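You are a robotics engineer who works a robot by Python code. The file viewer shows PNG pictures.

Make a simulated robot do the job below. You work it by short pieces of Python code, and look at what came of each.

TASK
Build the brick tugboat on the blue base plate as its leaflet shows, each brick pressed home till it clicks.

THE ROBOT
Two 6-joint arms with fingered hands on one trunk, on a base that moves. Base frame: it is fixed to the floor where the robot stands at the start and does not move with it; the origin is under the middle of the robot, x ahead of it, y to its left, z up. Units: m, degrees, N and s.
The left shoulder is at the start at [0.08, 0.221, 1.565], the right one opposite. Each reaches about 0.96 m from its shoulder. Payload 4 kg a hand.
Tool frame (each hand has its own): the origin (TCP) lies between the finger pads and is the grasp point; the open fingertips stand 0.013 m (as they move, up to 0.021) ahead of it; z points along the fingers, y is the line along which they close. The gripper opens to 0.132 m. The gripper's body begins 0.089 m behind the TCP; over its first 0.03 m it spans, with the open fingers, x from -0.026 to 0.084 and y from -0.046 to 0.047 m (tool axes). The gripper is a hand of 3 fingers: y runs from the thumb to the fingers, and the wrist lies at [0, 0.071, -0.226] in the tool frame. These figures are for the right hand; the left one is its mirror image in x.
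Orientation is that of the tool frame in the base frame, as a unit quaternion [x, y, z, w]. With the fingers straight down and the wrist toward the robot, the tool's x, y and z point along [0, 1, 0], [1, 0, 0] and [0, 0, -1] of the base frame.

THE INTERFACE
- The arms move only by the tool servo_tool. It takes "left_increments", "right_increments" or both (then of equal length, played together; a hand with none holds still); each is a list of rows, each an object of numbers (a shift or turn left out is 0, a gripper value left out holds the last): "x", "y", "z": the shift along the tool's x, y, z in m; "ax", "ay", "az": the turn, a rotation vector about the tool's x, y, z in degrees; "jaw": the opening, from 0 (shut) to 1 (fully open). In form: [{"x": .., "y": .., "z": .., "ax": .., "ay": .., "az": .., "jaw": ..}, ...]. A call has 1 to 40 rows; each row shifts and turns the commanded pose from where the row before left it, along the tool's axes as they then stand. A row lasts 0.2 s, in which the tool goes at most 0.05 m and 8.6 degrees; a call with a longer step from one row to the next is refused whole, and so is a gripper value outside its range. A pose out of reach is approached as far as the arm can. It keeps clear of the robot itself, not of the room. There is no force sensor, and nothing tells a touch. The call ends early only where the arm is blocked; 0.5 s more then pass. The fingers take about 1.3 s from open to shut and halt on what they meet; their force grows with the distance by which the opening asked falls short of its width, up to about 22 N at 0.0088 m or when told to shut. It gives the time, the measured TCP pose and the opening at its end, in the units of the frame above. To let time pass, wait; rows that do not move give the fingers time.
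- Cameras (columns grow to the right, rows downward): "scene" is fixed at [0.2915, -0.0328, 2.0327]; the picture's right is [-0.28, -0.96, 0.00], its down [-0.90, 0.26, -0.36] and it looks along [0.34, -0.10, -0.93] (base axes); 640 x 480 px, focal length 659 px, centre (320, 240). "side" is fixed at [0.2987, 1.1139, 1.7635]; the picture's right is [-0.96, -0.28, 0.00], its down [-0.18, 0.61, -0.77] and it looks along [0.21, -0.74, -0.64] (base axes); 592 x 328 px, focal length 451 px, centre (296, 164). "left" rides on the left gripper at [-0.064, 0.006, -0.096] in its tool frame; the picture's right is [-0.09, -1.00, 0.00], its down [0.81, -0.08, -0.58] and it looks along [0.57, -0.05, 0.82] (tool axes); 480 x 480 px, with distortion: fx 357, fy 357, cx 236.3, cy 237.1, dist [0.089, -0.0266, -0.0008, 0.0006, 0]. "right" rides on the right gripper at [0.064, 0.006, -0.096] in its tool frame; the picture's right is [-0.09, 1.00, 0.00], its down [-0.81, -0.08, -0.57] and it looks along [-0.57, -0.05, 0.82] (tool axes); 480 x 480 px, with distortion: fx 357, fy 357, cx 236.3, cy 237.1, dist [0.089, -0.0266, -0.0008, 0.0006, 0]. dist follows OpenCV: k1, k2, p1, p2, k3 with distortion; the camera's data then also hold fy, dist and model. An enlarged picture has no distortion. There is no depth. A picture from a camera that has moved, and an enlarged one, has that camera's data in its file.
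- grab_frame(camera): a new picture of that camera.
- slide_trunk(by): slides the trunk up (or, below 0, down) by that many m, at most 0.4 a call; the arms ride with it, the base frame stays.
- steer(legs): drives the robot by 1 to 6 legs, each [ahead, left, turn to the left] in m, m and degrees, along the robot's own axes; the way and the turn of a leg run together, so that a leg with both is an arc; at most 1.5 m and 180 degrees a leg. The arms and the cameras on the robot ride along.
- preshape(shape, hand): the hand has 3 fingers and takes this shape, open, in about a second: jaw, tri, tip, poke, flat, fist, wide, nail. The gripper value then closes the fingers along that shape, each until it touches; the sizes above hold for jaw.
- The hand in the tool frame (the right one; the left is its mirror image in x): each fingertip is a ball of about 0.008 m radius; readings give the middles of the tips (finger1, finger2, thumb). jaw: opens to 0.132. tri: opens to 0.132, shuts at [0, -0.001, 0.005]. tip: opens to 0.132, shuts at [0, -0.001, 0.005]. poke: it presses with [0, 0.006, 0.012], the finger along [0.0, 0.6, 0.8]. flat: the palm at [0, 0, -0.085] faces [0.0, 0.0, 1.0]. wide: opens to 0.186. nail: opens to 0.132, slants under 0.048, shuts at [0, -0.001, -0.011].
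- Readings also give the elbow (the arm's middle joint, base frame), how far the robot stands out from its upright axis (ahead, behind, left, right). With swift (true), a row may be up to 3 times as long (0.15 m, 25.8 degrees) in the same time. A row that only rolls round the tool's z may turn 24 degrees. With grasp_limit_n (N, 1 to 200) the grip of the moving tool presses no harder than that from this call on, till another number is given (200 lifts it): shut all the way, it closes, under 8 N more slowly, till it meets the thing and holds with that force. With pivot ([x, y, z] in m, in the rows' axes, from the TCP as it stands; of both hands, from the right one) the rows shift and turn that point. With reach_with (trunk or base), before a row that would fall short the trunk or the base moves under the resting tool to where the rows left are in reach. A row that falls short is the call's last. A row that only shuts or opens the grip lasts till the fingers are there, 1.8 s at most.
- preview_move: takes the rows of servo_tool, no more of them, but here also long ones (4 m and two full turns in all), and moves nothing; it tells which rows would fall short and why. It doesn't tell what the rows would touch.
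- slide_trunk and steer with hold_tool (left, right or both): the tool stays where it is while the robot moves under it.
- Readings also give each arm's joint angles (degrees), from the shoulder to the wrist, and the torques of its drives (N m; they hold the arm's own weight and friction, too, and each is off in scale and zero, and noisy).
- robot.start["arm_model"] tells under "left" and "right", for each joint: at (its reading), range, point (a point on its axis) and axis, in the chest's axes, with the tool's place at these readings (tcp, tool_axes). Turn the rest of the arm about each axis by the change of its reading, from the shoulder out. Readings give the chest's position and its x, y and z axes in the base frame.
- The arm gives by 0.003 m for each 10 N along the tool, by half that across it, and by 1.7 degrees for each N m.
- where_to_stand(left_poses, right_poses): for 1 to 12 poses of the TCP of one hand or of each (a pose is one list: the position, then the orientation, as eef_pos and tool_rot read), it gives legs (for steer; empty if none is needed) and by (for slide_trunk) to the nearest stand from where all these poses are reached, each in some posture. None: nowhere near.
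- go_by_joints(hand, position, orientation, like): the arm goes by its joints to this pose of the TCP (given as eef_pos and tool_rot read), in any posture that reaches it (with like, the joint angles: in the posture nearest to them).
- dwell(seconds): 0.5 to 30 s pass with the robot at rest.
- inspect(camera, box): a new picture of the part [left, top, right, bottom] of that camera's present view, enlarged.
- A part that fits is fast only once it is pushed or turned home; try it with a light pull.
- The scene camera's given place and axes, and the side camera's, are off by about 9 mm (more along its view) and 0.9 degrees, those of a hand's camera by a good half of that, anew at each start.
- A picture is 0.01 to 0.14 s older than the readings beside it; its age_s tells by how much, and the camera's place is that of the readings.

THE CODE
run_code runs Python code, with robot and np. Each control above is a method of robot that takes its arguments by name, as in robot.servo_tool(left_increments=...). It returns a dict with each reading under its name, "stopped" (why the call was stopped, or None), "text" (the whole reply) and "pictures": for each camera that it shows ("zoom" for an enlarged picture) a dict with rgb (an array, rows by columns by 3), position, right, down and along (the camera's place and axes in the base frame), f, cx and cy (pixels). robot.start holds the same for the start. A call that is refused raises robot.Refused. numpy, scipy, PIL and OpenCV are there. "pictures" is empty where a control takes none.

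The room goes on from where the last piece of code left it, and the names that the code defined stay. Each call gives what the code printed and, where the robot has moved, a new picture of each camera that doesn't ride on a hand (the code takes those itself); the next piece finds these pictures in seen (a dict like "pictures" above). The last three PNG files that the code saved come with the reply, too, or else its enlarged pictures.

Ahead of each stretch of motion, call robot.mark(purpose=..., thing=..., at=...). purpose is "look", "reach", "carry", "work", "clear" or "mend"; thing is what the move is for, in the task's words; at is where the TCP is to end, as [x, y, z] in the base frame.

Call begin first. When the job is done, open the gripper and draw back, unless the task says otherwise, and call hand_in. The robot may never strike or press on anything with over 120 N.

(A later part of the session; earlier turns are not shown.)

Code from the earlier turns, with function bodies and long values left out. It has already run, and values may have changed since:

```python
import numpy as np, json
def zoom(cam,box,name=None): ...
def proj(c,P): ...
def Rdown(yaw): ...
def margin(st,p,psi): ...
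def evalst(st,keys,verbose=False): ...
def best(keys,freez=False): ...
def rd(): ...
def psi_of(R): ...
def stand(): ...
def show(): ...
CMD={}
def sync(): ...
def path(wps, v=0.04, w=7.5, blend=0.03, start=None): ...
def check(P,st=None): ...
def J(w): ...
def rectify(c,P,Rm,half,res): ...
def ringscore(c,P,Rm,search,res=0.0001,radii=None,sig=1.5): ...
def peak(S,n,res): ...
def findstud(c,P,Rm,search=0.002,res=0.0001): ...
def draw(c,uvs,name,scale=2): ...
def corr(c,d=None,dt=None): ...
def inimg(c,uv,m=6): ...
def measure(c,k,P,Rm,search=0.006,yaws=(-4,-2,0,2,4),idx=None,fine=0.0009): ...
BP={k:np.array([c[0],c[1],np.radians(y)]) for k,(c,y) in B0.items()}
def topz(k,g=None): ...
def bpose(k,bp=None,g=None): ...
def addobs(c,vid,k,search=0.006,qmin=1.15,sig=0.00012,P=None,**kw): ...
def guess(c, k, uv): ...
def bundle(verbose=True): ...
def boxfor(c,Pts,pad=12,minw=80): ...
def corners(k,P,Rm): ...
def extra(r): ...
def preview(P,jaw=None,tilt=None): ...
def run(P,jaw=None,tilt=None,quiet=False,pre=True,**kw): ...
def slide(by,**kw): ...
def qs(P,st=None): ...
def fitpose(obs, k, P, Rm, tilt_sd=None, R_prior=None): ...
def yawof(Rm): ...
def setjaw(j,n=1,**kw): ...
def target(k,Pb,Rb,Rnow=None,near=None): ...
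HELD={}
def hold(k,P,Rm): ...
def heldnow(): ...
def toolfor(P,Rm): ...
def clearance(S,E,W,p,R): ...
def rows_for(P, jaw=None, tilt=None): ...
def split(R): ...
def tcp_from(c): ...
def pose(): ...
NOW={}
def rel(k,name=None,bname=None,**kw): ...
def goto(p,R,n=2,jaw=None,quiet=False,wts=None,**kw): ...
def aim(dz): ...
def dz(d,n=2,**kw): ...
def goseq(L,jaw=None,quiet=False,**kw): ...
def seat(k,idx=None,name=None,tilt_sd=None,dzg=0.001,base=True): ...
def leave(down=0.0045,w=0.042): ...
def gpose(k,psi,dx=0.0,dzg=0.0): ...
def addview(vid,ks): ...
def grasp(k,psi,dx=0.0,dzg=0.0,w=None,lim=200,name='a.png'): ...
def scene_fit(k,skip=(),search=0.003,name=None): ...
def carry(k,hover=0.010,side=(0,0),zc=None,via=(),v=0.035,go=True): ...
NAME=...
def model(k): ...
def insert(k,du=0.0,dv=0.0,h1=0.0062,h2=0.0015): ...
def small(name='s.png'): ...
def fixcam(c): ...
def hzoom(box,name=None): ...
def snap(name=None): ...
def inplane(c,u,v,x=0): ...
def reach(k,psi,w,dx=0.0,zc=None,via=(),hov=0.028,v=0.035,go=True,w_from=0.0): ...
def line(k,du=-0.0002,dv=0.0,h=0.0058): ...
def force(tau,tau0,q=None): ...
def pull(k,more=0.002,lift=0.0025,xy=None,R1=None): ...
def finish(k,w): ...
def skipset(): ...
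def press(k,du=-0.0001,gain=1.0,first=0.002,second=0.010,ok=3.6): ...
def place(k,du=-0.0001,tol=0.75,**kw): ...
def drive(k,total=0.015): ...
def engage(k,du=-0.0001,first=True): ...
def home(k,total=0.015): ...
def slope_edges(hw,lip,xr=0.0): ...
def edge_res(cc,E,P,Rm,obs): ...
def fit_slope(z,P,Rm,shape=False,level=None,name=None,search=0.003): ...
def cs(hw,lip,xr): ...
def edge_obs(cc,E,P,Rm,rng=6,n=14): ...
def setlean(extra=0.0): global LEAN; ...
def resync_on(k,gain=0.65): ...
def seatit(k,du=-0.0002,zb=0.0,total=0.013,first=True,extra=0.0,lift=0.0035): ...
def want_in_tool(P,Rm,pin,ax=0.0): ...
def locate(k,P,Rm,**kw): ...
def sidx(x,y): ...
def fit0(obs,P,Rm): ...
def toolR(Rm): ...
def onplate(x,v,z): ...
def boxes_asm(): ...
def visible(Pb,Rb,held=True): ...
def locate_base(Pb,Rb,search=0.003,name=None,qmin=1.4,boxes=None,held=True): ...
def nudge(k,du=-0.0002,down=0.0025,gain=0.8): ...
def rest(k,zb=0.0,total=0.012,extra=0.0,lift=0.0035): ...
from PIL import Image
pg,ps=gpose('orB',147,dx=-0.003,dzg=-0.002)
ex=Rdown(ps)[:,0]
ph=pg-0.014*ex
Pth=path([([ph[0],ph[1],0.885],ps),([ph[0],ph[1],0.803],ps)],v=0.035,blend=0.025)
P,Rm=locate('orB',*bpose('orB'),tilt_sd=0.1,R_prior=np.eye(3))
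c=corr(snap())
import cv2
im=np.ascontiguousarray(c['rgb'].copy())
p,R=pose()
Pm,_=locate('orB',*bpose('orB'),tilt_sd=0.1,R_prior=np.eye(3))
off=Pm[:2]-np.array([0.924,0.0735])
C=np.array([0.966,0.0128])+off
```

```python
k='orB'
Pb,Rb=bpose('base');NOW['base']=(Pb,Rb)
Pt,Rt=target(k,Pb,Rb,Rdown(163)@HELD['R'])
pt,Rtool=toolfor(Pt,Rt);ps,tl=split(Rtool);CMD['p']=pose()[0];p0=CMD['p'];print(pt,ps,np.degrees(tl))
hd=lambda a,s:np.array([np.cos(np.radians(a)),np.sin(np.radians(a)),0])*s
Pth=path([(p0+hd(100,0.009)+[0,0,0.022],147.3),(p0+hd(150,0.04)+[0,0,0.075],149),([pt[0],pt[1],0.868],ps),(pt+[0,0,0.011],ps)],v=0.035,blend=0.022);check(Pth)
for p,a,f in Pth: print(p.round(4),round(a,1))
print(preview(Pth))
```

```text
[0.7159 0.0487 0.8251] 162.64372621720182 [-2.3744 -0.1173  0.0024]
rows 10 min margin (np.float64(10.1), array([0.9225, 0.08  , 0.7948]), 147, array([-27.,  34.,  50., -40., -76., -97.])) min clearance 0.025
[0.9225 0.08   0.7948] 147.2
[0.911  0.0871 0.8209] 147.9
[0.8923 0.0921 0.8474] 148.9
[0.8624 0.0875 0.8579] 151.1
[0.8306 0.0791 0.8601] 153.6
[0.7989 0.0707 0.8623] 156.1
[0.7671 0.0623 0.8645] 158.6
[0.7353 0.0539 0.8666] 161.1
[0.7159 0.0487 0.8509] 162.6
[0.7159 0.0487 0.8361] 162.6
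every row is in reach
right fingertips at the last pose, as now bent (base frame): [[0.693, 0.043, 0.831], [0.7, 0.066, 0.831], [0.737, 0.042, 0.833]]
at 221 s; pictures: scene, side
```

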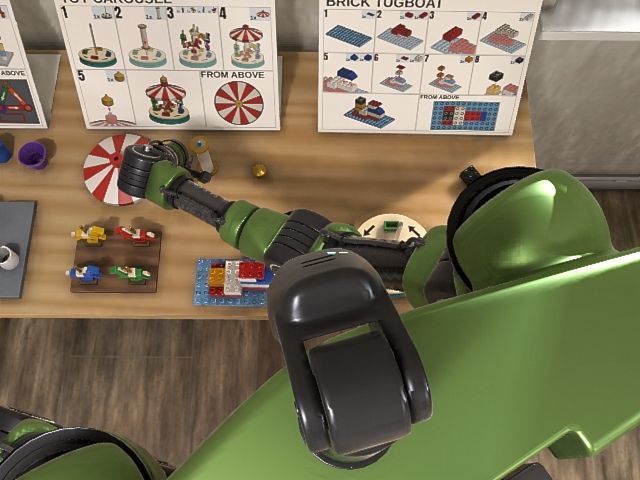

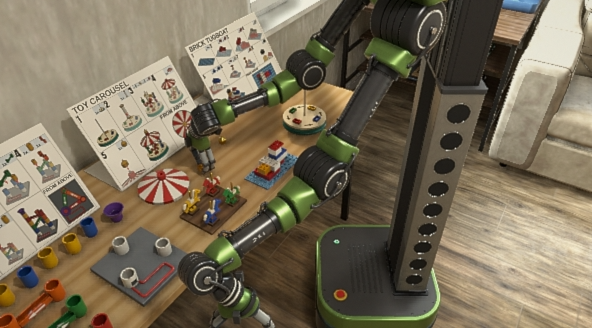

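```python
robot.mark(purpose='carry',thing=NAME[k],at=[float(x) for x in pt])
run(Pth,tilt=tl);snap('a.png')
Pb2,Rb2=locate_base(Pb,Rb,search=0.005);NOW['base']=(Pb2,Rb2)
rel(k);small()
```

```text
t 223.6 p [0.7162 0.0505 0.8351] psi 162.94 z-axis [-0.0358  0.0154 -0.9992] w 0.0289 stopped None
  q [-42.4, 3.8, 0.0, 101.4, -36.2, -92.5, -111.2] tau [0.84, 10.8, 0.77, 7.15, -0.56, 0.29, 0.13] tips [[0.0113, 0.0207, 0.0048], [-0.0118, 0.021, 0.0047], [-0.0002, -0.022, 0.0024]]
  cmd-meas mm [-0.3571 -1.805   0.9789]
  base studs 6 of 6 (on bricks 4) err (0.18, 0.39) P [0.7006 0.0023 0.7695] yaw -107.46 up [0.0005 0.0045 1.    ]
  base studs 6 of 7 (on bricks 4) err (0.17, 0.3) P [0.7006 0.0023 0.7696] yaw -107.45 up [0.0007 0.0046 1.    ]
  orB studs 4 err px (0.03, 0.06) q 1.53
  in tool mm [ 1.0875 -0.0232 -1.8634] up in tool [ 0.0046  0.0445 -0.999 ] x axis in tool [1.     0.0082 0.005 ]
  >> offset U,V,up mm [-1.31  0.62 10.03] turn deg [ 0.28  0.77 -0.1 ]
at 224 s; pictures: scene, side, a.png, s.png
```

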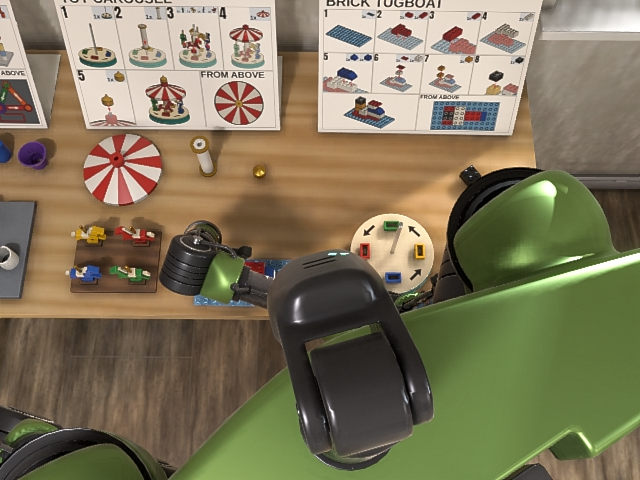

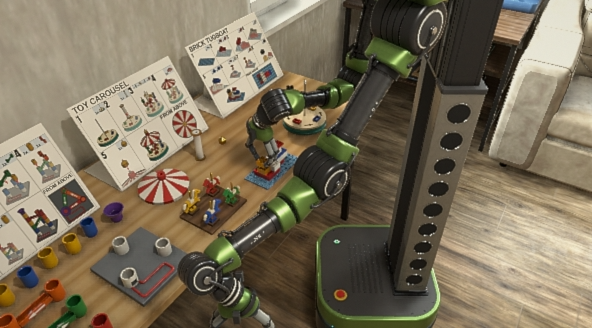

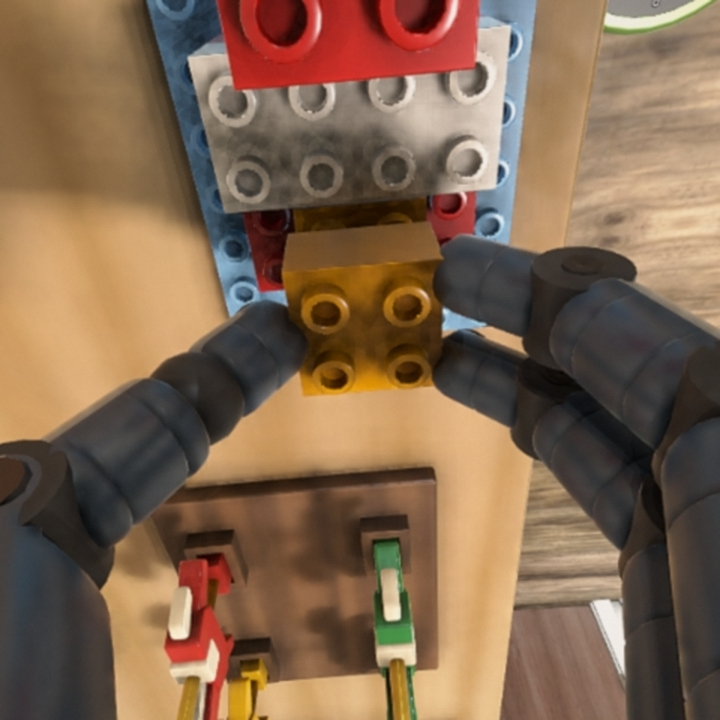

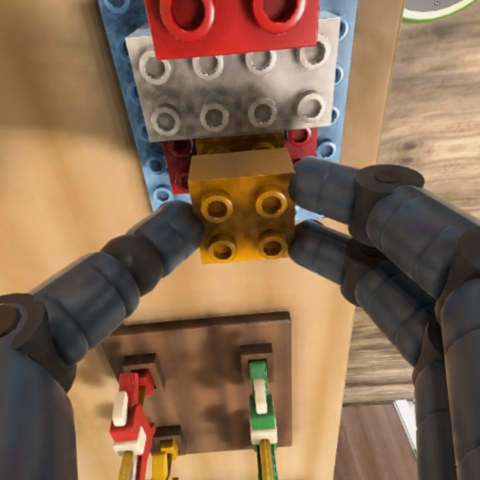

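```python
ok=seatit('orB',du=-0.0002,zb=-0.3,total=0.013);print(ok)
```

```text
base studs 5 of 7 (on bricks 4) err (0.2, 0.93) P [0.7003 0.0013 0.7701] yaw -107.63 up [ 0.0012 -0.0007  1.    ]
  orB studs 4 err px (0.04, 0.07) q 1.56
  in tool mm [ 1.1209 -0.1385 -1.9171] up in tool [ 0.002   0.0406 -0.9992] x axis in tool [1.     0.0074 0.0023]
  >> offset U,V,up mm [ 0.44 -0.    6.08] turn deg [-0.32 -0.28  0.12]
  base studs 6 of 7 (on bricks 5) err (0.35, 1.44) P [0.7002 0.0007 0.7695] yaw -107.72 up [ 0.0007 -0.0019  1.    ]
  orB studs 4 err px (0.01, 0.04) q 1.53
  in tool mm [ 1.1206 -0.929  -2.0354] up in tool [ 0.008   0.0226 -0.9997] x axis in tool [0.9999 0.008  0.0082]
  >> offset U,V,up mm [-0.05  0.52  3.09] turn deg [-1.42  0.11  0.08]
  F [ 0.5884 -0.6509 -1.8225]
lean [ 0.2204 -0.08   -1.    ]
t 226.7 p [0.7154 0.0483 0.8244] psi 162.90 z-axis [-0.0387  0.0129 -0.9992] w 0.0294 stopped None
  q [-42.2, 3.4, 0.0, 99.8, -35.9, -90.9, -110.3] tau [1.08, 0.91, 0.88, -0.35, 0.31, -0.75, -0.21] tips [[0.0122, 0.0215, 0.0045], [-0.0124, 0.0197, 0.0058], [-0.0002, -0.022, 0.0024]]
  cmd-meas mm [-2.2135 -2.5164 -9.2248]
  F [  2.9804  -0.1897 -19.2875]
  base studs 6 of 6 (on bricks 5) err (0.38, 1.47) P [0.7011 0.0014 0.7706] yaw -107.71 up [0.0005 0.0001 1.    ]
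  orB studs 4 err px (0.02, 0.03) q 1.53
  in tool mm [ 0.9603 -0.4894 -3.3872] up in tool [-0.0004  0.0394 -0.9992] x axis in tool [ 1.     0.008 -0.   ]
  >> offset U,V,up mm [-0.04 -0.04 -0.45] turn deg [-0.05  0.05  0.15]
t 228.2 p [0.7151 0.0477 0.8293] psi 162.77 z-axis [-0.0479  0.0099 -0.9988] w 0.0294 stopped None
  q [-42.0, 3.8, 0.0, 100.5, -35.7, -92.2, -111.2] tau [0.83, 12.24, 0.13, 7.73, -0.68, 0.17, 0.01] tips [[0.0115, 0.0207, 0.0051], [-0.0113, 0.0215, 0.005], [-0.0003, -0.0212, 0.002]]
  cmd-meas mm [-0.0858  0.4124 -0.4271]
  base studs 5 of 7 (on bricks 4) err (0.33, 0.66) P [0.7007 0.0019 0.7732] yaw -107.67 up [-0.0094 -0.0183  0.9998]
  orB studs 4 err px (0.06, 0.1) q 1.54
  in tool mm [ 1.252   0.1222 -2.1452] up in tool [ 0.0337  0.0501 -0.9982] x axis in tool [0.9994 0.0055 0.034 ]
  >> offset U,V,up mm [ 0.09 -0.01 -0.27] turn deg [-0.12  0.49  0.04]
  plate rose under the brick, mm 3.5
True
at 228 s; pictures: scene, side, s.png
```

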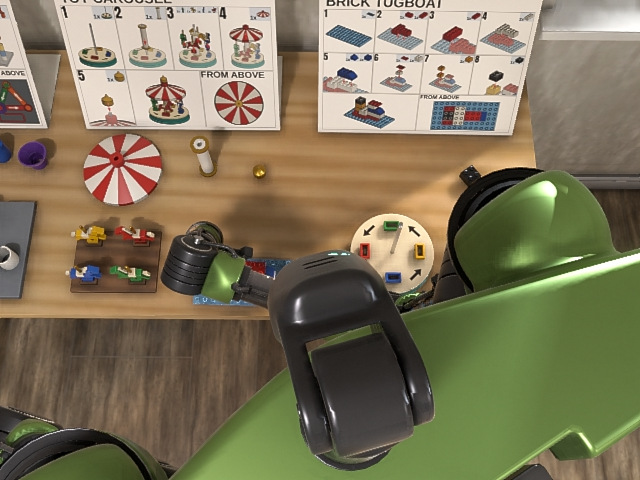

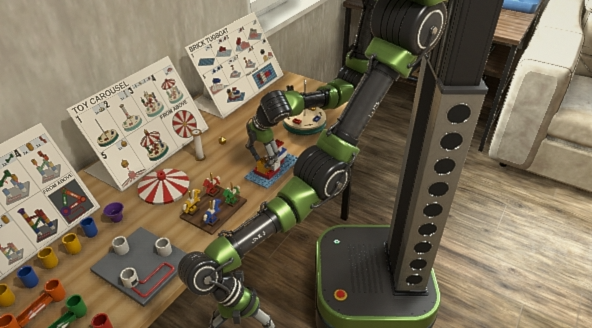

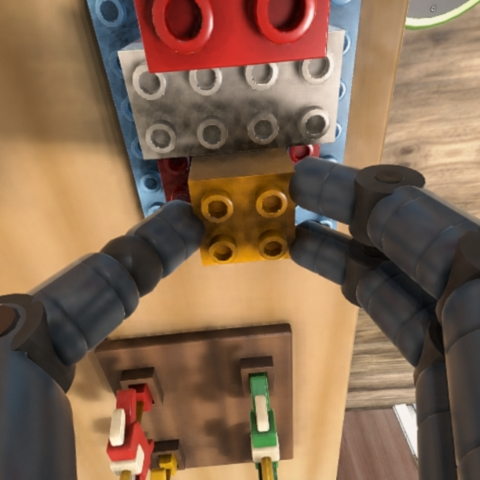

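```python
finish('orB',0.046);show()
Pb,Rb=locate_base(*bpose('base'),search=0.003);print(Pb,yawof(Rb))
P,Rm=locate('orB',*target('orB',Pb,Rb,NOW['brick'][1]));Pt,Rt=target('orB',Pb,Rb,Rm);print('orB off',Rb.T@(P-Pt)*1e3)
snap('a.png')
via=[([0.82,-0.10,0.895],150),([0.81,-0.39,0.865],118)]
Pth=reach('black',109,0.046,zc=0.885,via=via,go=False)
for p,a,f in Pth: print(p.round(4),round(a,1))
print(preview(Pth));print(qs(Pth))
```

```text
t 229.7 p [0.7146 0.0475 0.8246] psi 162.84 z-axis [-0.0489  0.0084 -0.9988] w 0.0447 stopped None
  q [-42.1, 3.7, 0.0, 99.8, -35.7, -91.6, -110.8] tau [0.53, 11.38, 0.58, 7.25, -0.59, 0.19, 0.07] tips [[0.0122, 0.0306, 0.0046], [-0.0117, 0.0309, 0.0054], [-0.0006, -0.0309, 0.0044]]
  base studs 8 of 12 (on bricks 7) err (0.25, 2.12) P [0.6993 0.0007 0.7693] yaw -107.70 up [0.0001 0.0022 1.    ]
[0.6993 0.0007 0.7693] -107.70144870100033
  orB studs 4 err px (0.01, 0.01) q 1.53
orB off [ 0.0487 -0.0044  0.0424]
rows 21 min margin (np.float64(16.6), array([0.7313, 0.0241, 0.8866]), 159, array([ -39.,    4.,  109.,  -39.,  -98., -116.])) min clearance 0.055
[0.7146 0.0475 0.84  ] 162.3
[0.7154 0.0463 0.8706] 161.4
[0.7313 0.0241 0.8866] 159.3
[ 0.7511 -0.0037  0.8885] 157.2
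[ 0.771  -0.0314  0.8903] 155.1
[ 0.7908 -0.0592  0.8922] 153.1
[ 0.8102 -0.0872  0.894 ] 150.9
[ 0.8191 -0.1198  0.8929] 147.8
[ 0.8181 -0.1538  0.8894] 144.1
[ 0.817  -0.1877  0.8859] 140.3
[ 0.8158 -0.2217  0.8824] 136.6
[ 0.8146 -0.2557  0.8789] 132.8
[ 0.8135 -0.2896  0.8754] 129.1
[ 0.8123 -0.3236  0.8719] 125.3
[ 0.8111 -0.3576  0.8684] 121.6
[ 0.8091 -0.3914  0.864 ] 118.1
[ 0.8045 -0.4245  0.8573] 115.5
[ 0.7993 -0.4575  0.8499] 113.1
[ 0.794  -0.4904  0.8426] 110.7
[ 0.7903 -0.5136  0.8257] 109.0
[ 0.7903 -0.5139  0.8104] 109.0
every row is in reach
right fingertips at the last pose, as now bent (base frame): [[0.77, -0.488, 0.804], [0.793, -0.48, 0.803], [0.801, -0.543, 0.805]]
[0.7146 0.0475 0.84  ] 162 [ -43.    3.  102.  -39.  -93. -110.] 0.15
[0.7154 0.0463 0.8706] 161 [ -43.    4.  106.  -39.  -97. -113.] 0.149
[0.7313 0.0241 0.8866] 159 [ -39.    4.  109.  -39.  -98. -116.] 0.146
[ 0.7511 -0.0037  0.8885] 157 [ -35.    3.  110.  -38.  -97. -118.] 0.143
[ 0.771  -0.0314  0.8903] 155 [ -30.    2.  111.  -37.  -96. -120.] 0.14
[ 0.7908 -0.0592  0.8922] 153 [ -25.    2.  112.  -36.  -95. -123.] 0.136
[ 0.8102 -0.0872  0.894 ] 151 [ -20.    2.  112.  -35.  -93. -125.] 0.127
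[ 0.8191 -0.1198  0.8929] 148 [ -15.    1.  113.  -35.  -93. -126.] 0.117
[ 0.8181 -0.1538  0.8894] 144 [ -11.   -1.  115.  -35.  -92. -126.] 0.109
[ 0.817  -0.1877  0.8859] 140 [  -7.   -2.  116.  -34.  -91. -127.] 0.101
[ 0.8158 -0.2217  0.8824] 137 [  -2.   -4.  117.  -34.  -90. -127.] 0.085
[ 0.8146 -0.2557  0.8789] 133 [   3.   -5.  117.  -33.  -89. -128.] 0.075
[ 0.8135 -0.2896  0.8754] 129 [   9.   -5.  117.  -33.  -88. -129.] 0.073
[ 0.8123 -0.3236  0.8719] 125 [  14.   -5.  117.  -32.  -87. -130.] 0.065
[ 0.8111 -0.3576  0.8684] 122 [  19.   -5.  116.  -32.  -85. -131.] 0.059
[ 0.8091 -0.3914  0.864 ] 118 [  25.   -4.  114.  -31.  -84. -132.] 0.056
[ 0.8045 -0.4245  0.8573] 115 [  30.   -4.  113.  -30.  -82. -133.] 0.055
[ 0.7993 -0.4575  0.8499] 113 [  35.   -3.  110.  -29.  -79. -135.] 0.058
[ 0.794  -0.4904  0.8426] 111 [  40.   -2.  108.  -28.  -77. -136.] 0.063
[ 0.7903 -0.5136  0.8257] 109 [  43.   -1.  104.  -27.  -74. -136.] 0.064
[ 0.7903 -0.5139  0.8104] 109 [  43.   -1.  102.  -28.  -71. -135.] 0.059
None
at 230 s; pictures: scene, side, a.png
```

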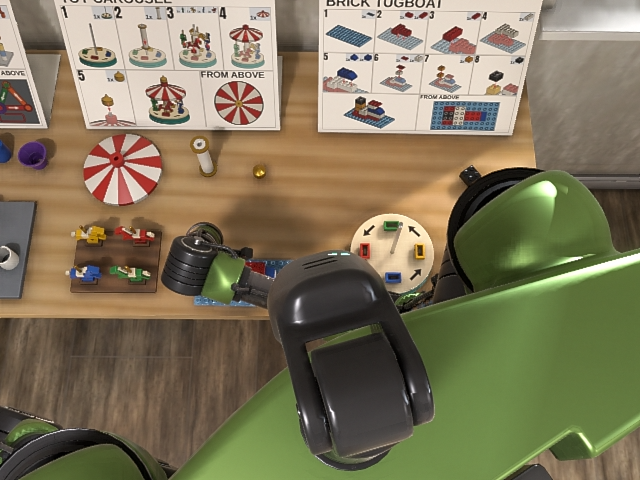

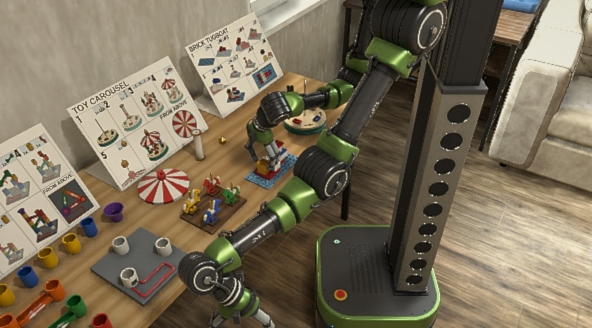

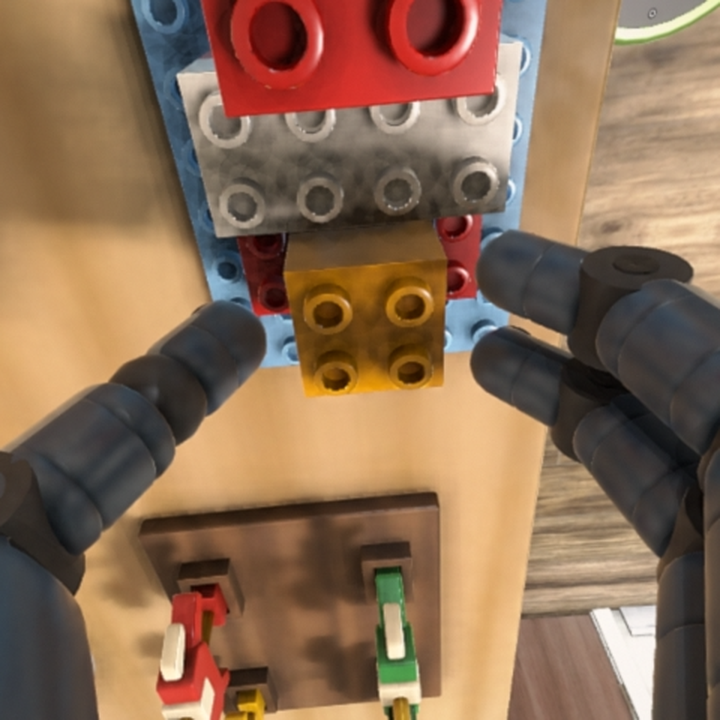

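```python
BP['base']=np.array([0.6998,0.0010,np.radians(-107.68)])
via=[([0.82,-0.10,0.895],150),([0.81,-0.39,0.865],118)]
reach('black',109,0.046,zc=0.885,via=via,hov=0.030)
P0,R0=bpose('black')
try:
    P,Rm=locate('black',P0,R0,tilt_sd=0.1,R_prior=np.eye(3),search=0.008,name='z1.png');print((P-P0)*1e3,yawof(Rm),yawof(R0));hold('black',P,Rm)
except Exception as e: print('fail',e)
```

```text
rows 21 min margin (np.float64(16.6), array([0.7312, 0.0243, 0.8866]), 159, array([ -39.,    4.,  109.,  -39.,  -98., -116.])) min clearance 0.055
t 234.6 p [ 0.7912 -0.5152  0.8114] psi 109.40 z-axis [-0.0014  0.0045 -1.    ] w 0.0447 stopped None
  q [43.1, -1.3, 0.0, 102.7, -27.0, -71.9, -135.7] tau [-0.29, 9.22, 0.81, 7.3, -0.55, 0.48, 0.09] tips [[0.0122, 0.0306, 0.0046], [-0.0117, 0.0309, 0.0054], [-0.0006, -0.0309, 0.0044]]
  cmd-meas mm [-0.8901  1.307   0.9966]
  black studs 4 err px (0.06, 0.1) q 1.68
[ 0.1886 -0.8085  0.2147] -71.08044210536639 -70.99839777352133
  in tool mm [ 0.4999  0.5673 28.7916] up in tool [-0.0002  0.0047 -1.    ] x axis in tool [ 0.0084 -1.     -0.0047]
at 235 s; pictures: scene, side, a.png, z1.png
```

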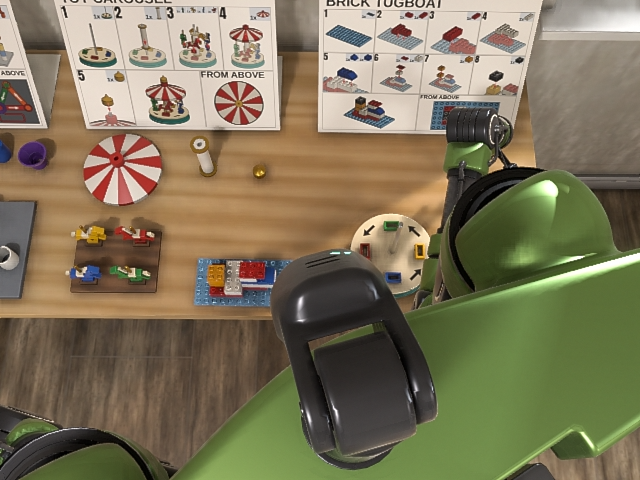

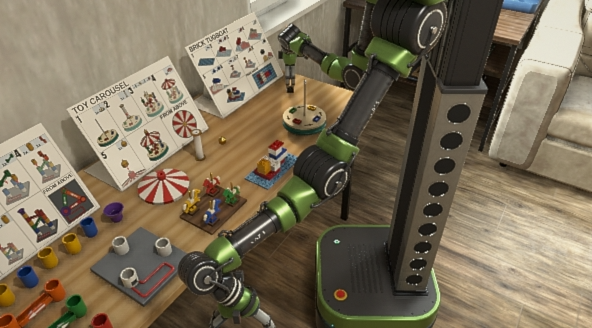

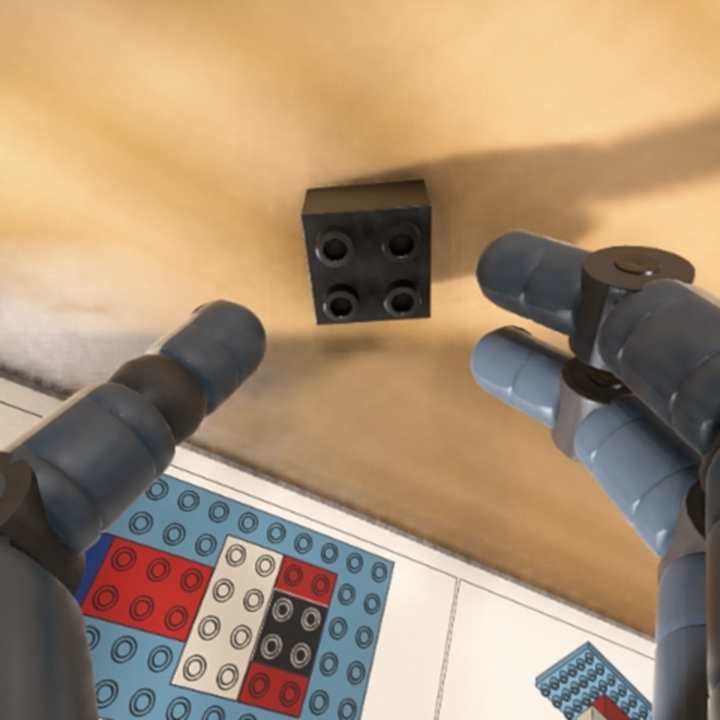

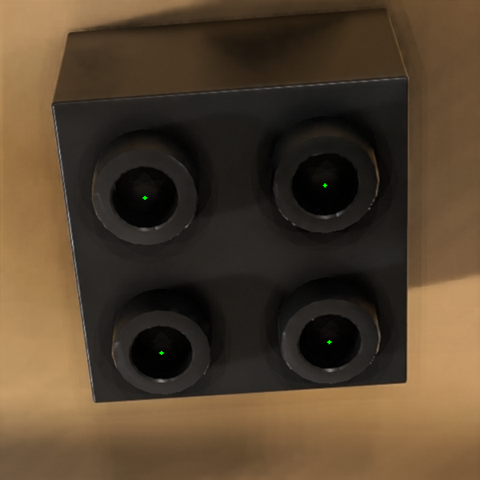

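```python
grasp('black',109,dx=0.0,dzg=-0.002,w=0.044)
via=[([0.81,-0.39,0.87],118),([0.82,-0.13,0.895],148)]
Pth=carry('black',hover=0.009,zc=0.885,via=via,go=False)
for p,a,f in Pth: print(p.round(4),round(a,1))
```

```text
black studs 4 err px (0.06, 0.09) q 1.68
  true-cmd mm [ 0.7016 -0.4991 -1.21  ] yaw diff -0.08
  black studs 4 err px (0.02, 0.04) q 1.64
 before closing
  in tool mm [ 0.3181 -0.7305 -1.8976] up in tool [ 0.0002  0.0056 -1.    ] x axis in tool [ 0.008  -1.     -0.0056]
t 237.2 p [ 0.7898 -0.5136  0.7802] psi 109.36 z-axis [-0.0013  0.0043 -1.    ] w 0.0276 stopped None
  q [42.9, -1.6, 0.0, 97.8, -28.0, -67.3, -133.0] tau [0.62, 9.62, 0.16, 7.75, -0.59, 0.39, 0.07] tips [[0.0114, 0.0212, 0.0046], [-0.0119, 0.0212, 0.0046], [-0.0001, -0.0212, 0.0032]]
{}
  black studs 4 err px (0.06, 0.15) q 1.61
  in tool mm [ 0.2985  0.512  -3.3225] up in tool [ 0.0091  0.039  -0.9992] x axis in tool [ 0.015  -0.9991 -0.0389]
rows 22 min margin (np.float64(17.4), array([0.7252, 0.0294, 0.8859]), 162, array([ -41.,    4.,  109.,  -39.,  -98., -117.])) min clearance 0.055
[ 0.7898 -0.5136  0.7957] 109.4
[ 0.7898 -0.5136  0.8267] 110.2
[ 0.7898 -0.5136  0.8612] 111.1
[ 0.793  -0.4939  0.8825] 112.7
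[ 0.7986 -0.4601  0.8785] 114.4
[ 0.8041 -0.4263  0.8744] 116.2
[ 0.8091 -0.3924  0.8712] 118.2
[ 0.8112 -0.358   0.8731] 121.7
[ 0.8125 -0.3238  0.8764] 125.6
[ 0.8139 -0.2895  0.8797] 129.6
[ 0.8152 -0.2552  0.883 ] 133.6
[ 0.8165 -0.2209  0.8863] 137.5
[ 0.8178 -0.1866  0.8896] 141.5
[ 0.8191 -0.1523  0.8929] 145.4
[ 0.8127 -0.1188  0.8942] 148.9
[ 0.7956 -0.089   0.8927] 151.5
[ 0.778  -0.0594  0.891 ] 154.1
[ 0.7604 -0.0298  0.8893] 156.6
[ 0.7428 -0.0002  0.8877] 159.1
[0.7252 0.0294 0.8859] 161.7
[0.7148 0.0469 0.8676] 163.2
[0.7148 0.0469 0.852 ] 163.2
at 237 s; pictures: scene, side, a.png
```

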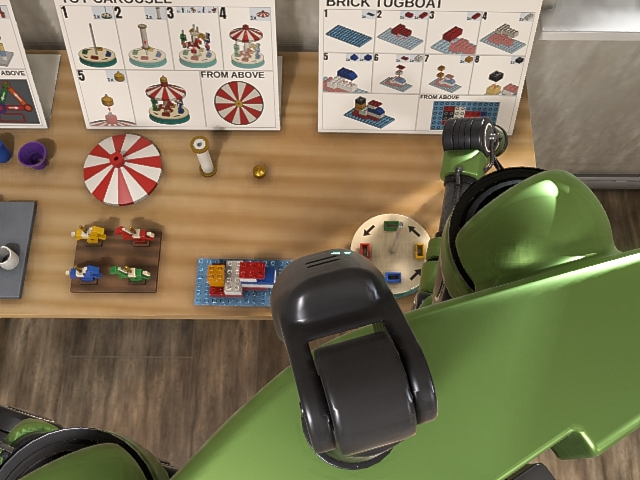

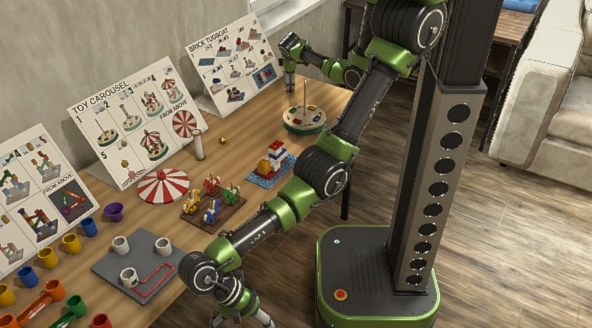

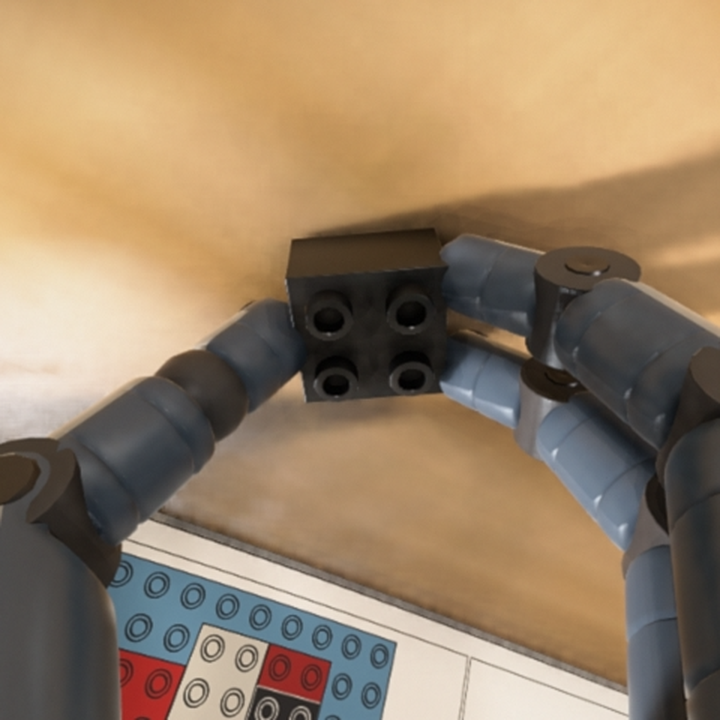

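```python
k='black'
Pb,Rb=bpose('base');NOW['base']=(Pb,Rb)
Pt,Rt=target(k,Pb,Rb,Rdown(163)@HELD['R'])
pt,Rtool=toolfor(Pt,Rt);ps,tl=split(Rtool);CMD['p']=pose()[0];p0=CMD['p'];print(pt,ps,np.degrees(tl))
Pth=path([([p0[0],p0[1],0.835],110),([0.81,-0.39,0.868],118),([0.82,-0.13,0.893],148),([pt[0],pt[1],0.888],ps),(pt+[0,0,0.010],ps)],v=0.035,blend=0.022);check(Pth)
robot.mark(purpose='carry',thing=NAME[k],at=[float(x) for x in pt])
run(Pth,tilt=tl);snap('a.png')
Pb2,Rb2=locate_base(Pb,Rb,search=0.004);NOW['base']=(Pb2,Rb2)
rel(k);small()
```

```text
[0.7148 0.0469 0.843 ] 163.1613587265145 [-2.2347  0.5189 -0.0101]
rows 21 min margin (np.float64(17.0), array([0.7242, 0.0312, 0.8882]), 162, array([ -41.,    4.,  109.,  -39.,  -98., -117.])) min clearance 0.055
t 242.0 p [0.7169 0.0478 0.8547] psi 163.04 z-axis [-0.0409  0.0068 -0.9991] w 0.0277 stopped None
  q [-42.1, 4.4, 0.0, 103.8, -36.2, -95.1, -113.7] tau [1.05, 10.83, 0.48, 6.82, -0.5, 0.29, 0.14] tips [[0.0114, 0.0212, 0.0046], [-0.0119, 0.0212, 0.0046], [-0.0001, -0.0212, 0.0032]]
  cmd-meas mm [-2.099  -0.9516 -1.6542]
  base studs 7 of 8 (on bricks 4) err (0.15, 0.61) P [0.7003 0.001  0.7711] yaw -107.81 up [0.0015 0.0036 1.    ]
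  base studs 7 of 8 (on bricks 4) err (0.19, 0.81) P [0.7003 0.001  0.7712] yaw -107.81 up [0.0016 0.0036 1.    ]
  black studs 4 err px (0.03, 0.05) q 1.61
  in tool mm [ 0.1632  0.4393 -3.4056] up in tool [ 0.009   0.0371 -0.9993] x axis in tool [ 0.0127 -0.9992 -0.037 ]
  >> offset U,V,up mm [-1.22  1.19 10.34] turn deg [-0.2   0.43  0.13]
at 242 s; pictures: scene, side, a.png, s.png
```

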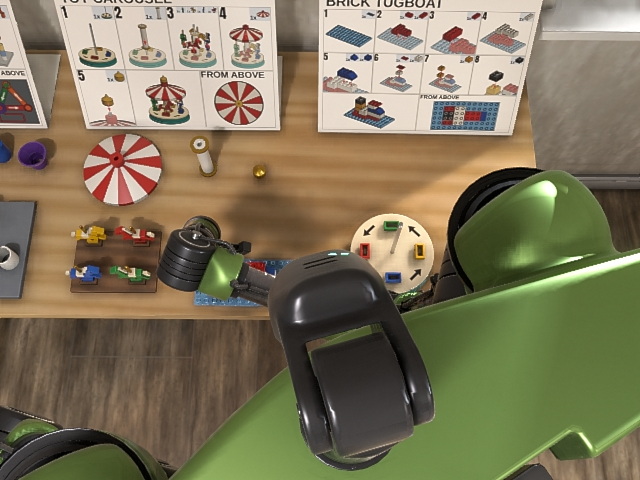

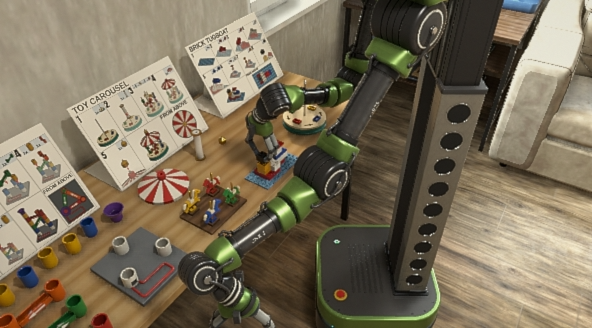

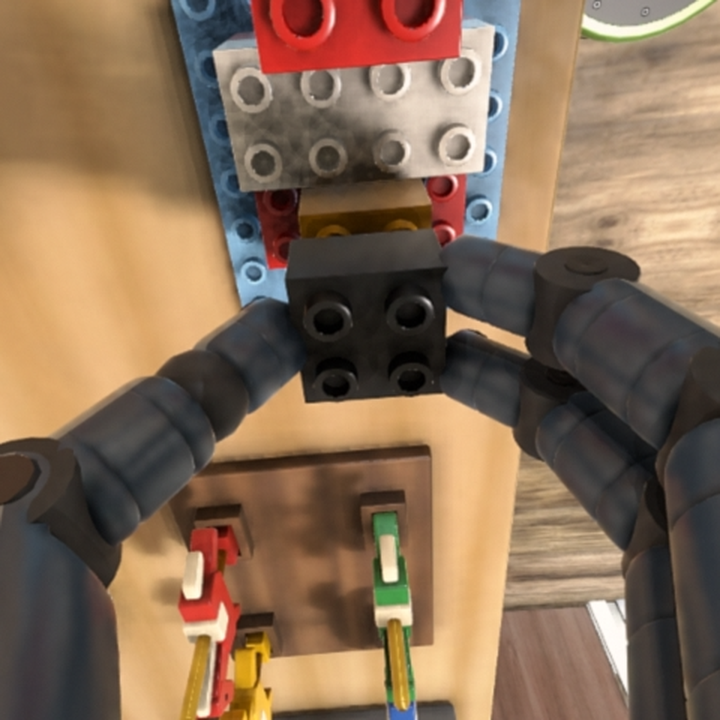

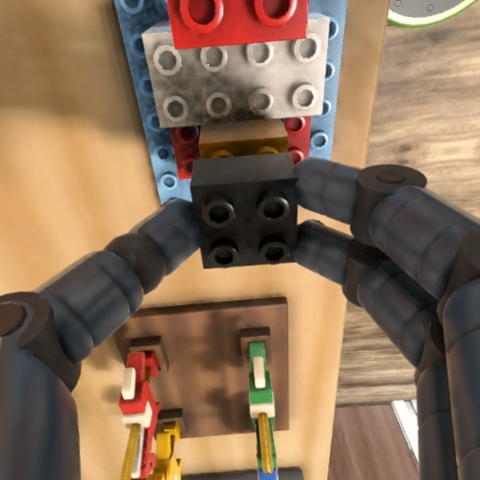

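```python
ok=seatit('black',du=-0.0001,zb=-0.3,total=0.013);print(ok)
```

```text
base studs 6 of 8 (on bricks 4) err (0.18, 0.5) P [0.6993 0.0006 0.7697] yaw -107.73 up [0.0026 0.0026 1.    ]
  black studs 4 err px (0.04, 0.1) q 1.64
  in tool mm [ 0.1758  0.4495 -3.4323] up in tool [ 0.0084  0.0373 -0.9993] x axis in tool [ 0.0125 -0.9992 -0.0372]
  >> offset U,V,up mm [ 0.07 -0.14  6.61] turn deg [ 0.32 -0.15  0.13]
  base studs 6 of 7 (on bricks 4) err (0.17, 0.32) P [0.6996 0.0007 0.77  ] yaw -107.74 up [0.0029 0.0029 1.    ]
  black studs 4 err px (0.01, 0.02) q 1.63
  in tool mm [ 0.1638  0.4539 -3.5024] up in tool [ 0.009   0.0381 -0.9992] x axis in tool [ 0.0141 -0.9992 -0.0379]
  >> offset U,V,up mm [-0.19 -0.16  3.  ] turn deg [ 0.34 -0.08  0.03]
  F [-0.1422 -0.2769 -1.9934]
lean [ 0.1774 -0.08   -1.    ]
t 244.8 p [0.7146 0.0469 0.8419] psi 163.15 z-axis [-0.0359  0.0031 -0.9994] w 0.0294 stopped None
  q [-42.4, 3.8, 0.0, 102.2, -36.4, -93.4, -112.3] tau [0.47, 1.07, 0.83, -1.09, 0.94, -0.85, -0.12] tips [[0.0122, 0.0212, 0.0053], [-0.0119, 0.0212, 0.0046], [-0.0001, -0.0212, 0.0032]]
  cmd-meas mm [ -2.862   -2.6462 -10.5756]
  F [  1.9633  -2.5606 -21.7101]
  base studs 6 of 8 (on bricks 4) err (0.28, 0.93) P [0.6999 0.0008 0.7711] yaw -107.77 up [0.0018 0.0013 1.    ]
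  black studs 4 err px (0.05, 0.09) q 1.71
  in tool mm [ 0.1461  0.1841 -5.3437] up in tool [ 0.008   0.0373 -0.9993] x axis in tool [ 0.0125 -0.9992 -0.0372]
  >> offset U,V,up mm [-0.12 -0.17 -0.55] turn deg [0.19 0.13 0.22]
t 246.2 p [0.7138 0.046  0.8471] psi 163.13 z-axis [-0.0439 -0.0021 -0.999 ] w 0.0293 stopped None
  q [-42.5, 4.0, 0.0, 103.0, -36.4, -94.8, -113.1] tau [-0.19, 12.03, 0.81, 7.8, -0.67, 0.13, 0.01] tips [[0.0117, 0.0224, 0.0051], [-0.0119, 0.0212, 0.0046], [-0.0001, -0.0212, 0.0032]]
  cmd-meas mm [-0.3564  0.1683 -0.7318]
  base studs 4 of 7 (on bricks 3) err (0.14, 0.41) P [0.6999 0.0015 0.7738] yaw -107.62 up [-0.0119 -0.019   0.9997]
  black studs 4 err px (0.05, 0.06) q 1.64
  in tool mm [ 0.4392  0.4505 -3.937 ] up in tool [ 0.0448  0.0484 -0.9978] x axis in tool [ 0.0129 -0.9988 -0.0479]
  >> offset U,V,up mm [ 0.04 -0.1  -0.54] turn deg [0.06 0.48 0.07]
  plate rose under the brick, mm 3.9
True
at 246 s; pictures: scene, side, s.png
```

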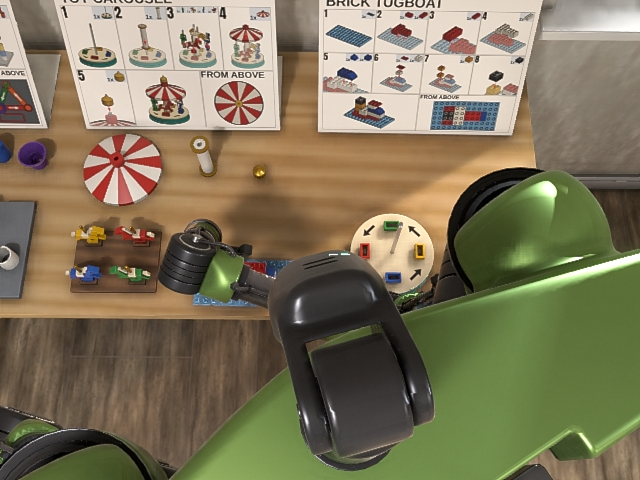

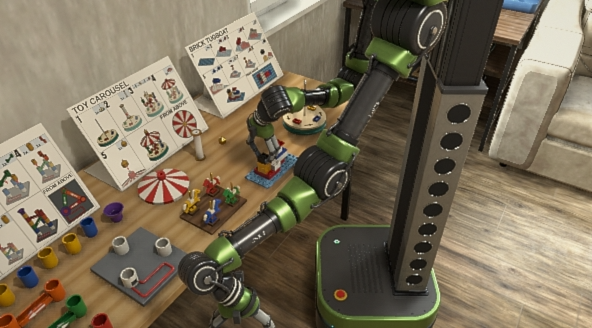

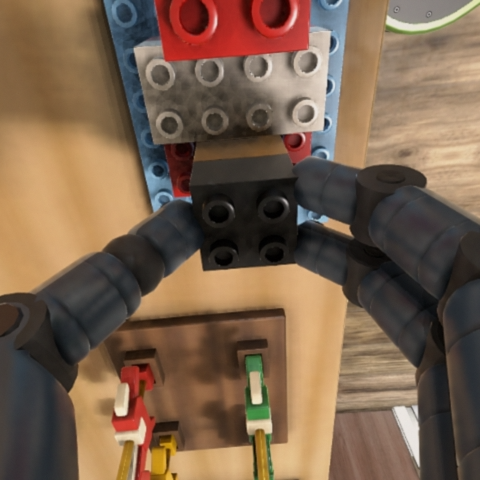

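```python
finish('black',0.06);show()
Pb,Rb=locate_base(*bpose('base'),search=0.003);print(Pb,yawof(Rb))
P,Rm=locate('black',*target('black',Pb,Rb,NOW['brick'][1]));Pt,Rt=target('black',Pb,Rb,Rm);print('black off',Rb.T@(P-Pt)*1e3)
snap('a.png')
p0=CMD['p']
pe=np.array(onplate(0.055,0.0,0.985))
Pth=path([([p0[0],p0[1],0.925],162),(pe,157)],v=0.035,blend=0.03);check(Pth);print(preview(Pth));qs(Pth)
print(rd()['right_elbow'] if 'right_elbow' in rd() else [k for k in rd()])
```

```text
t 247.8 p [0.7144 0.0469 0.8428] psi 163.06 z-axis [-0.0436 -0.0023 -0.999 ] w 0.0593 stopped None
  q [-42.4, 4.1, 0.0, 102.3, -36.3, -94.2, -112.7] tau [0.38, 11.05, 0.87, 6.92, -0.64, 0.23, 0.11] tips [[0.0116, 0.0376, 0.0046], [-0.0121, 0.0369, 0.0053], [0.0, -0.0387, 0.0042]]
  base studs 14 of 16 (on bricks 8) err (0.33, 1.49) P [0.6995 0.0009 0.7703] yaw -107.81 up [-0.0009  0.0012  1.    ]
[0.6995 0.0009 0.7703] -107.81434491957802
  black studs 4 err px (0.01, 0.01) q 1.63
black off [-0.0056 -0.0216 -0.056 ]
rows 7 min margin (np.float64(1.1), array([ 0.6831, -0.0514,  0.985 ]), 157, array([ -39.,   -1.,  134.,  -43., -114., -128.])) min clearance 0.148
every row is in reach
right fingertips at the last pose, as now bent (base frame): [[0.645, -0.047, 0.98], [0.655, -0.025, 0.98], [0.72, -0.066, 0.981]]
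[0.7134 0.0462 0.8572] 163 [ -43.    3.  105.  -39.  -95. -113.] 0.15
[0.7134 0.0462 0.8883] 162 [ -43.    5.  109.  -39.  -99. -116.] 0.149
[0.7115 0.0398 0.9216] 162 [ -43.    6.  113.  -40. -104. -119.] 0.148
[0.7038 0.0153 0.944 ] 160 [ -42.    4.  120.  -41. -107. -122.] 0.148
[ 0.695  -0.0131  0.9614] 159 [ -41.    1.  126.  -42. -110. -124.] 0.15
[ 0.6871 -0.0386  0.9771] 158 [ -39.   -1.  131.  -43. -113. -127.] 0.153
[ 0.6831 -0.0514  0.985 ] 157 [ -39.   -1.  134.  -43. -114. -128.] 0.154
[0.4729, -0.2217, 1.0117]
at 248 s; pictures: scene, side, a.png
```

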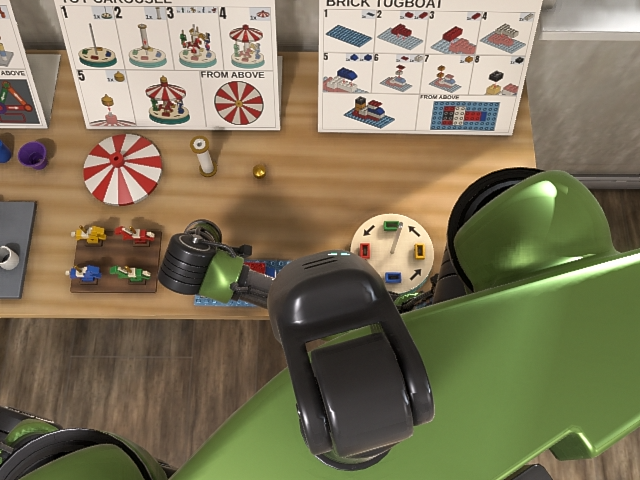

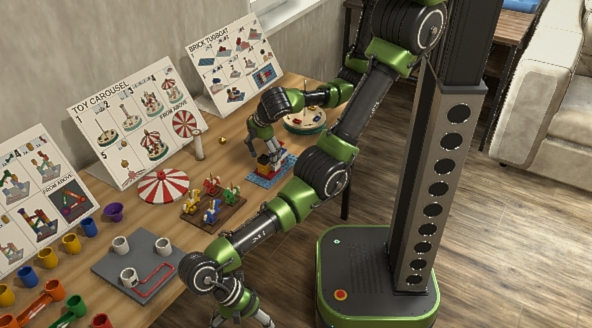

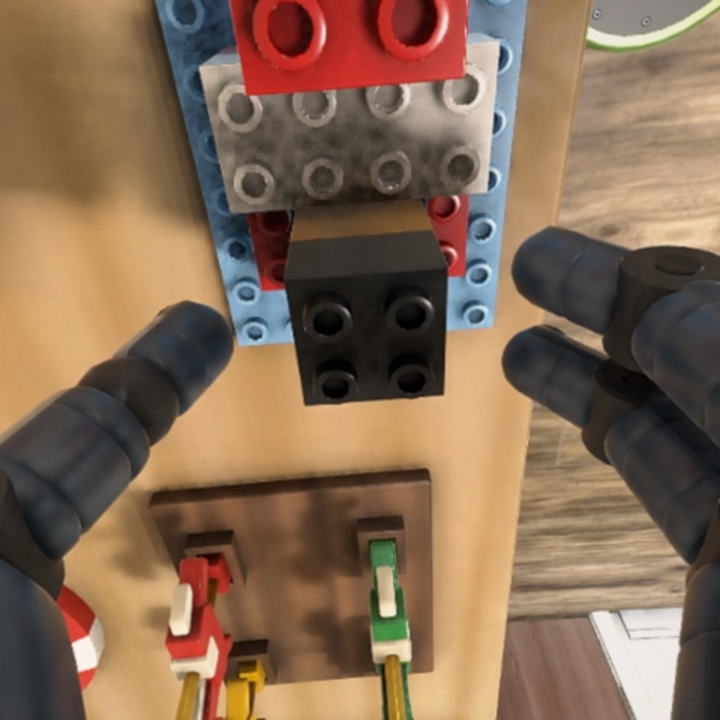

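```python
BP['base']=np.array([Pb[0],Pb[1],np.radians(yawof(Rb))])
pe=np.array(onplate(0.04,0.015,0.96))
Pth=path([([p0[0],p0[1],0.92],162),(pe,158)],v=0.035,blend=0.03);check(Pth)
robot.mark(purpose='clear',thing='brick tugboat',at=[float(x) for x in pe])
j0=CMD['jaw']
run(Pth,jaw=lambda f:float(j0+(1-j0)*f));snap('a.png')
z=zoom('side',[230,125,320,200],'z1.png')
z=zoom('scene',[180,230,310,328],'z2.png')
```

```text
rows 7 min margin (np.float64(6.2), array([ 0.7015, -0.0418,  0.96  ]), 158, array([ -37.,   -1.,  129.,  -41., -109., -126.])) min clearance 0.148
t 249.7 p [ 0.7013 -0.0414  0.9605] psi 158.37 z-axis [-0.0011  0.0058 -1.    ] w 0.1321 stopped None
  q [-37.3, -1.3, 0.0, 129.1, -40.6, -109.1, -126.2] tau [0.47, 8.11, 0.51, 6.62, -0.64, 0.31, 0.02] tips [[0.0117, 0.0739, 0.0046], [-0.0118, 0.0746, 0.0051], [0.0, -0.0747, 0.0047]]
  cmd-meas mm [ 0.2055 -0.3466 -0.5055]
at 250 s; pictures: scene, side, a.png, z1.png, z2.png
```

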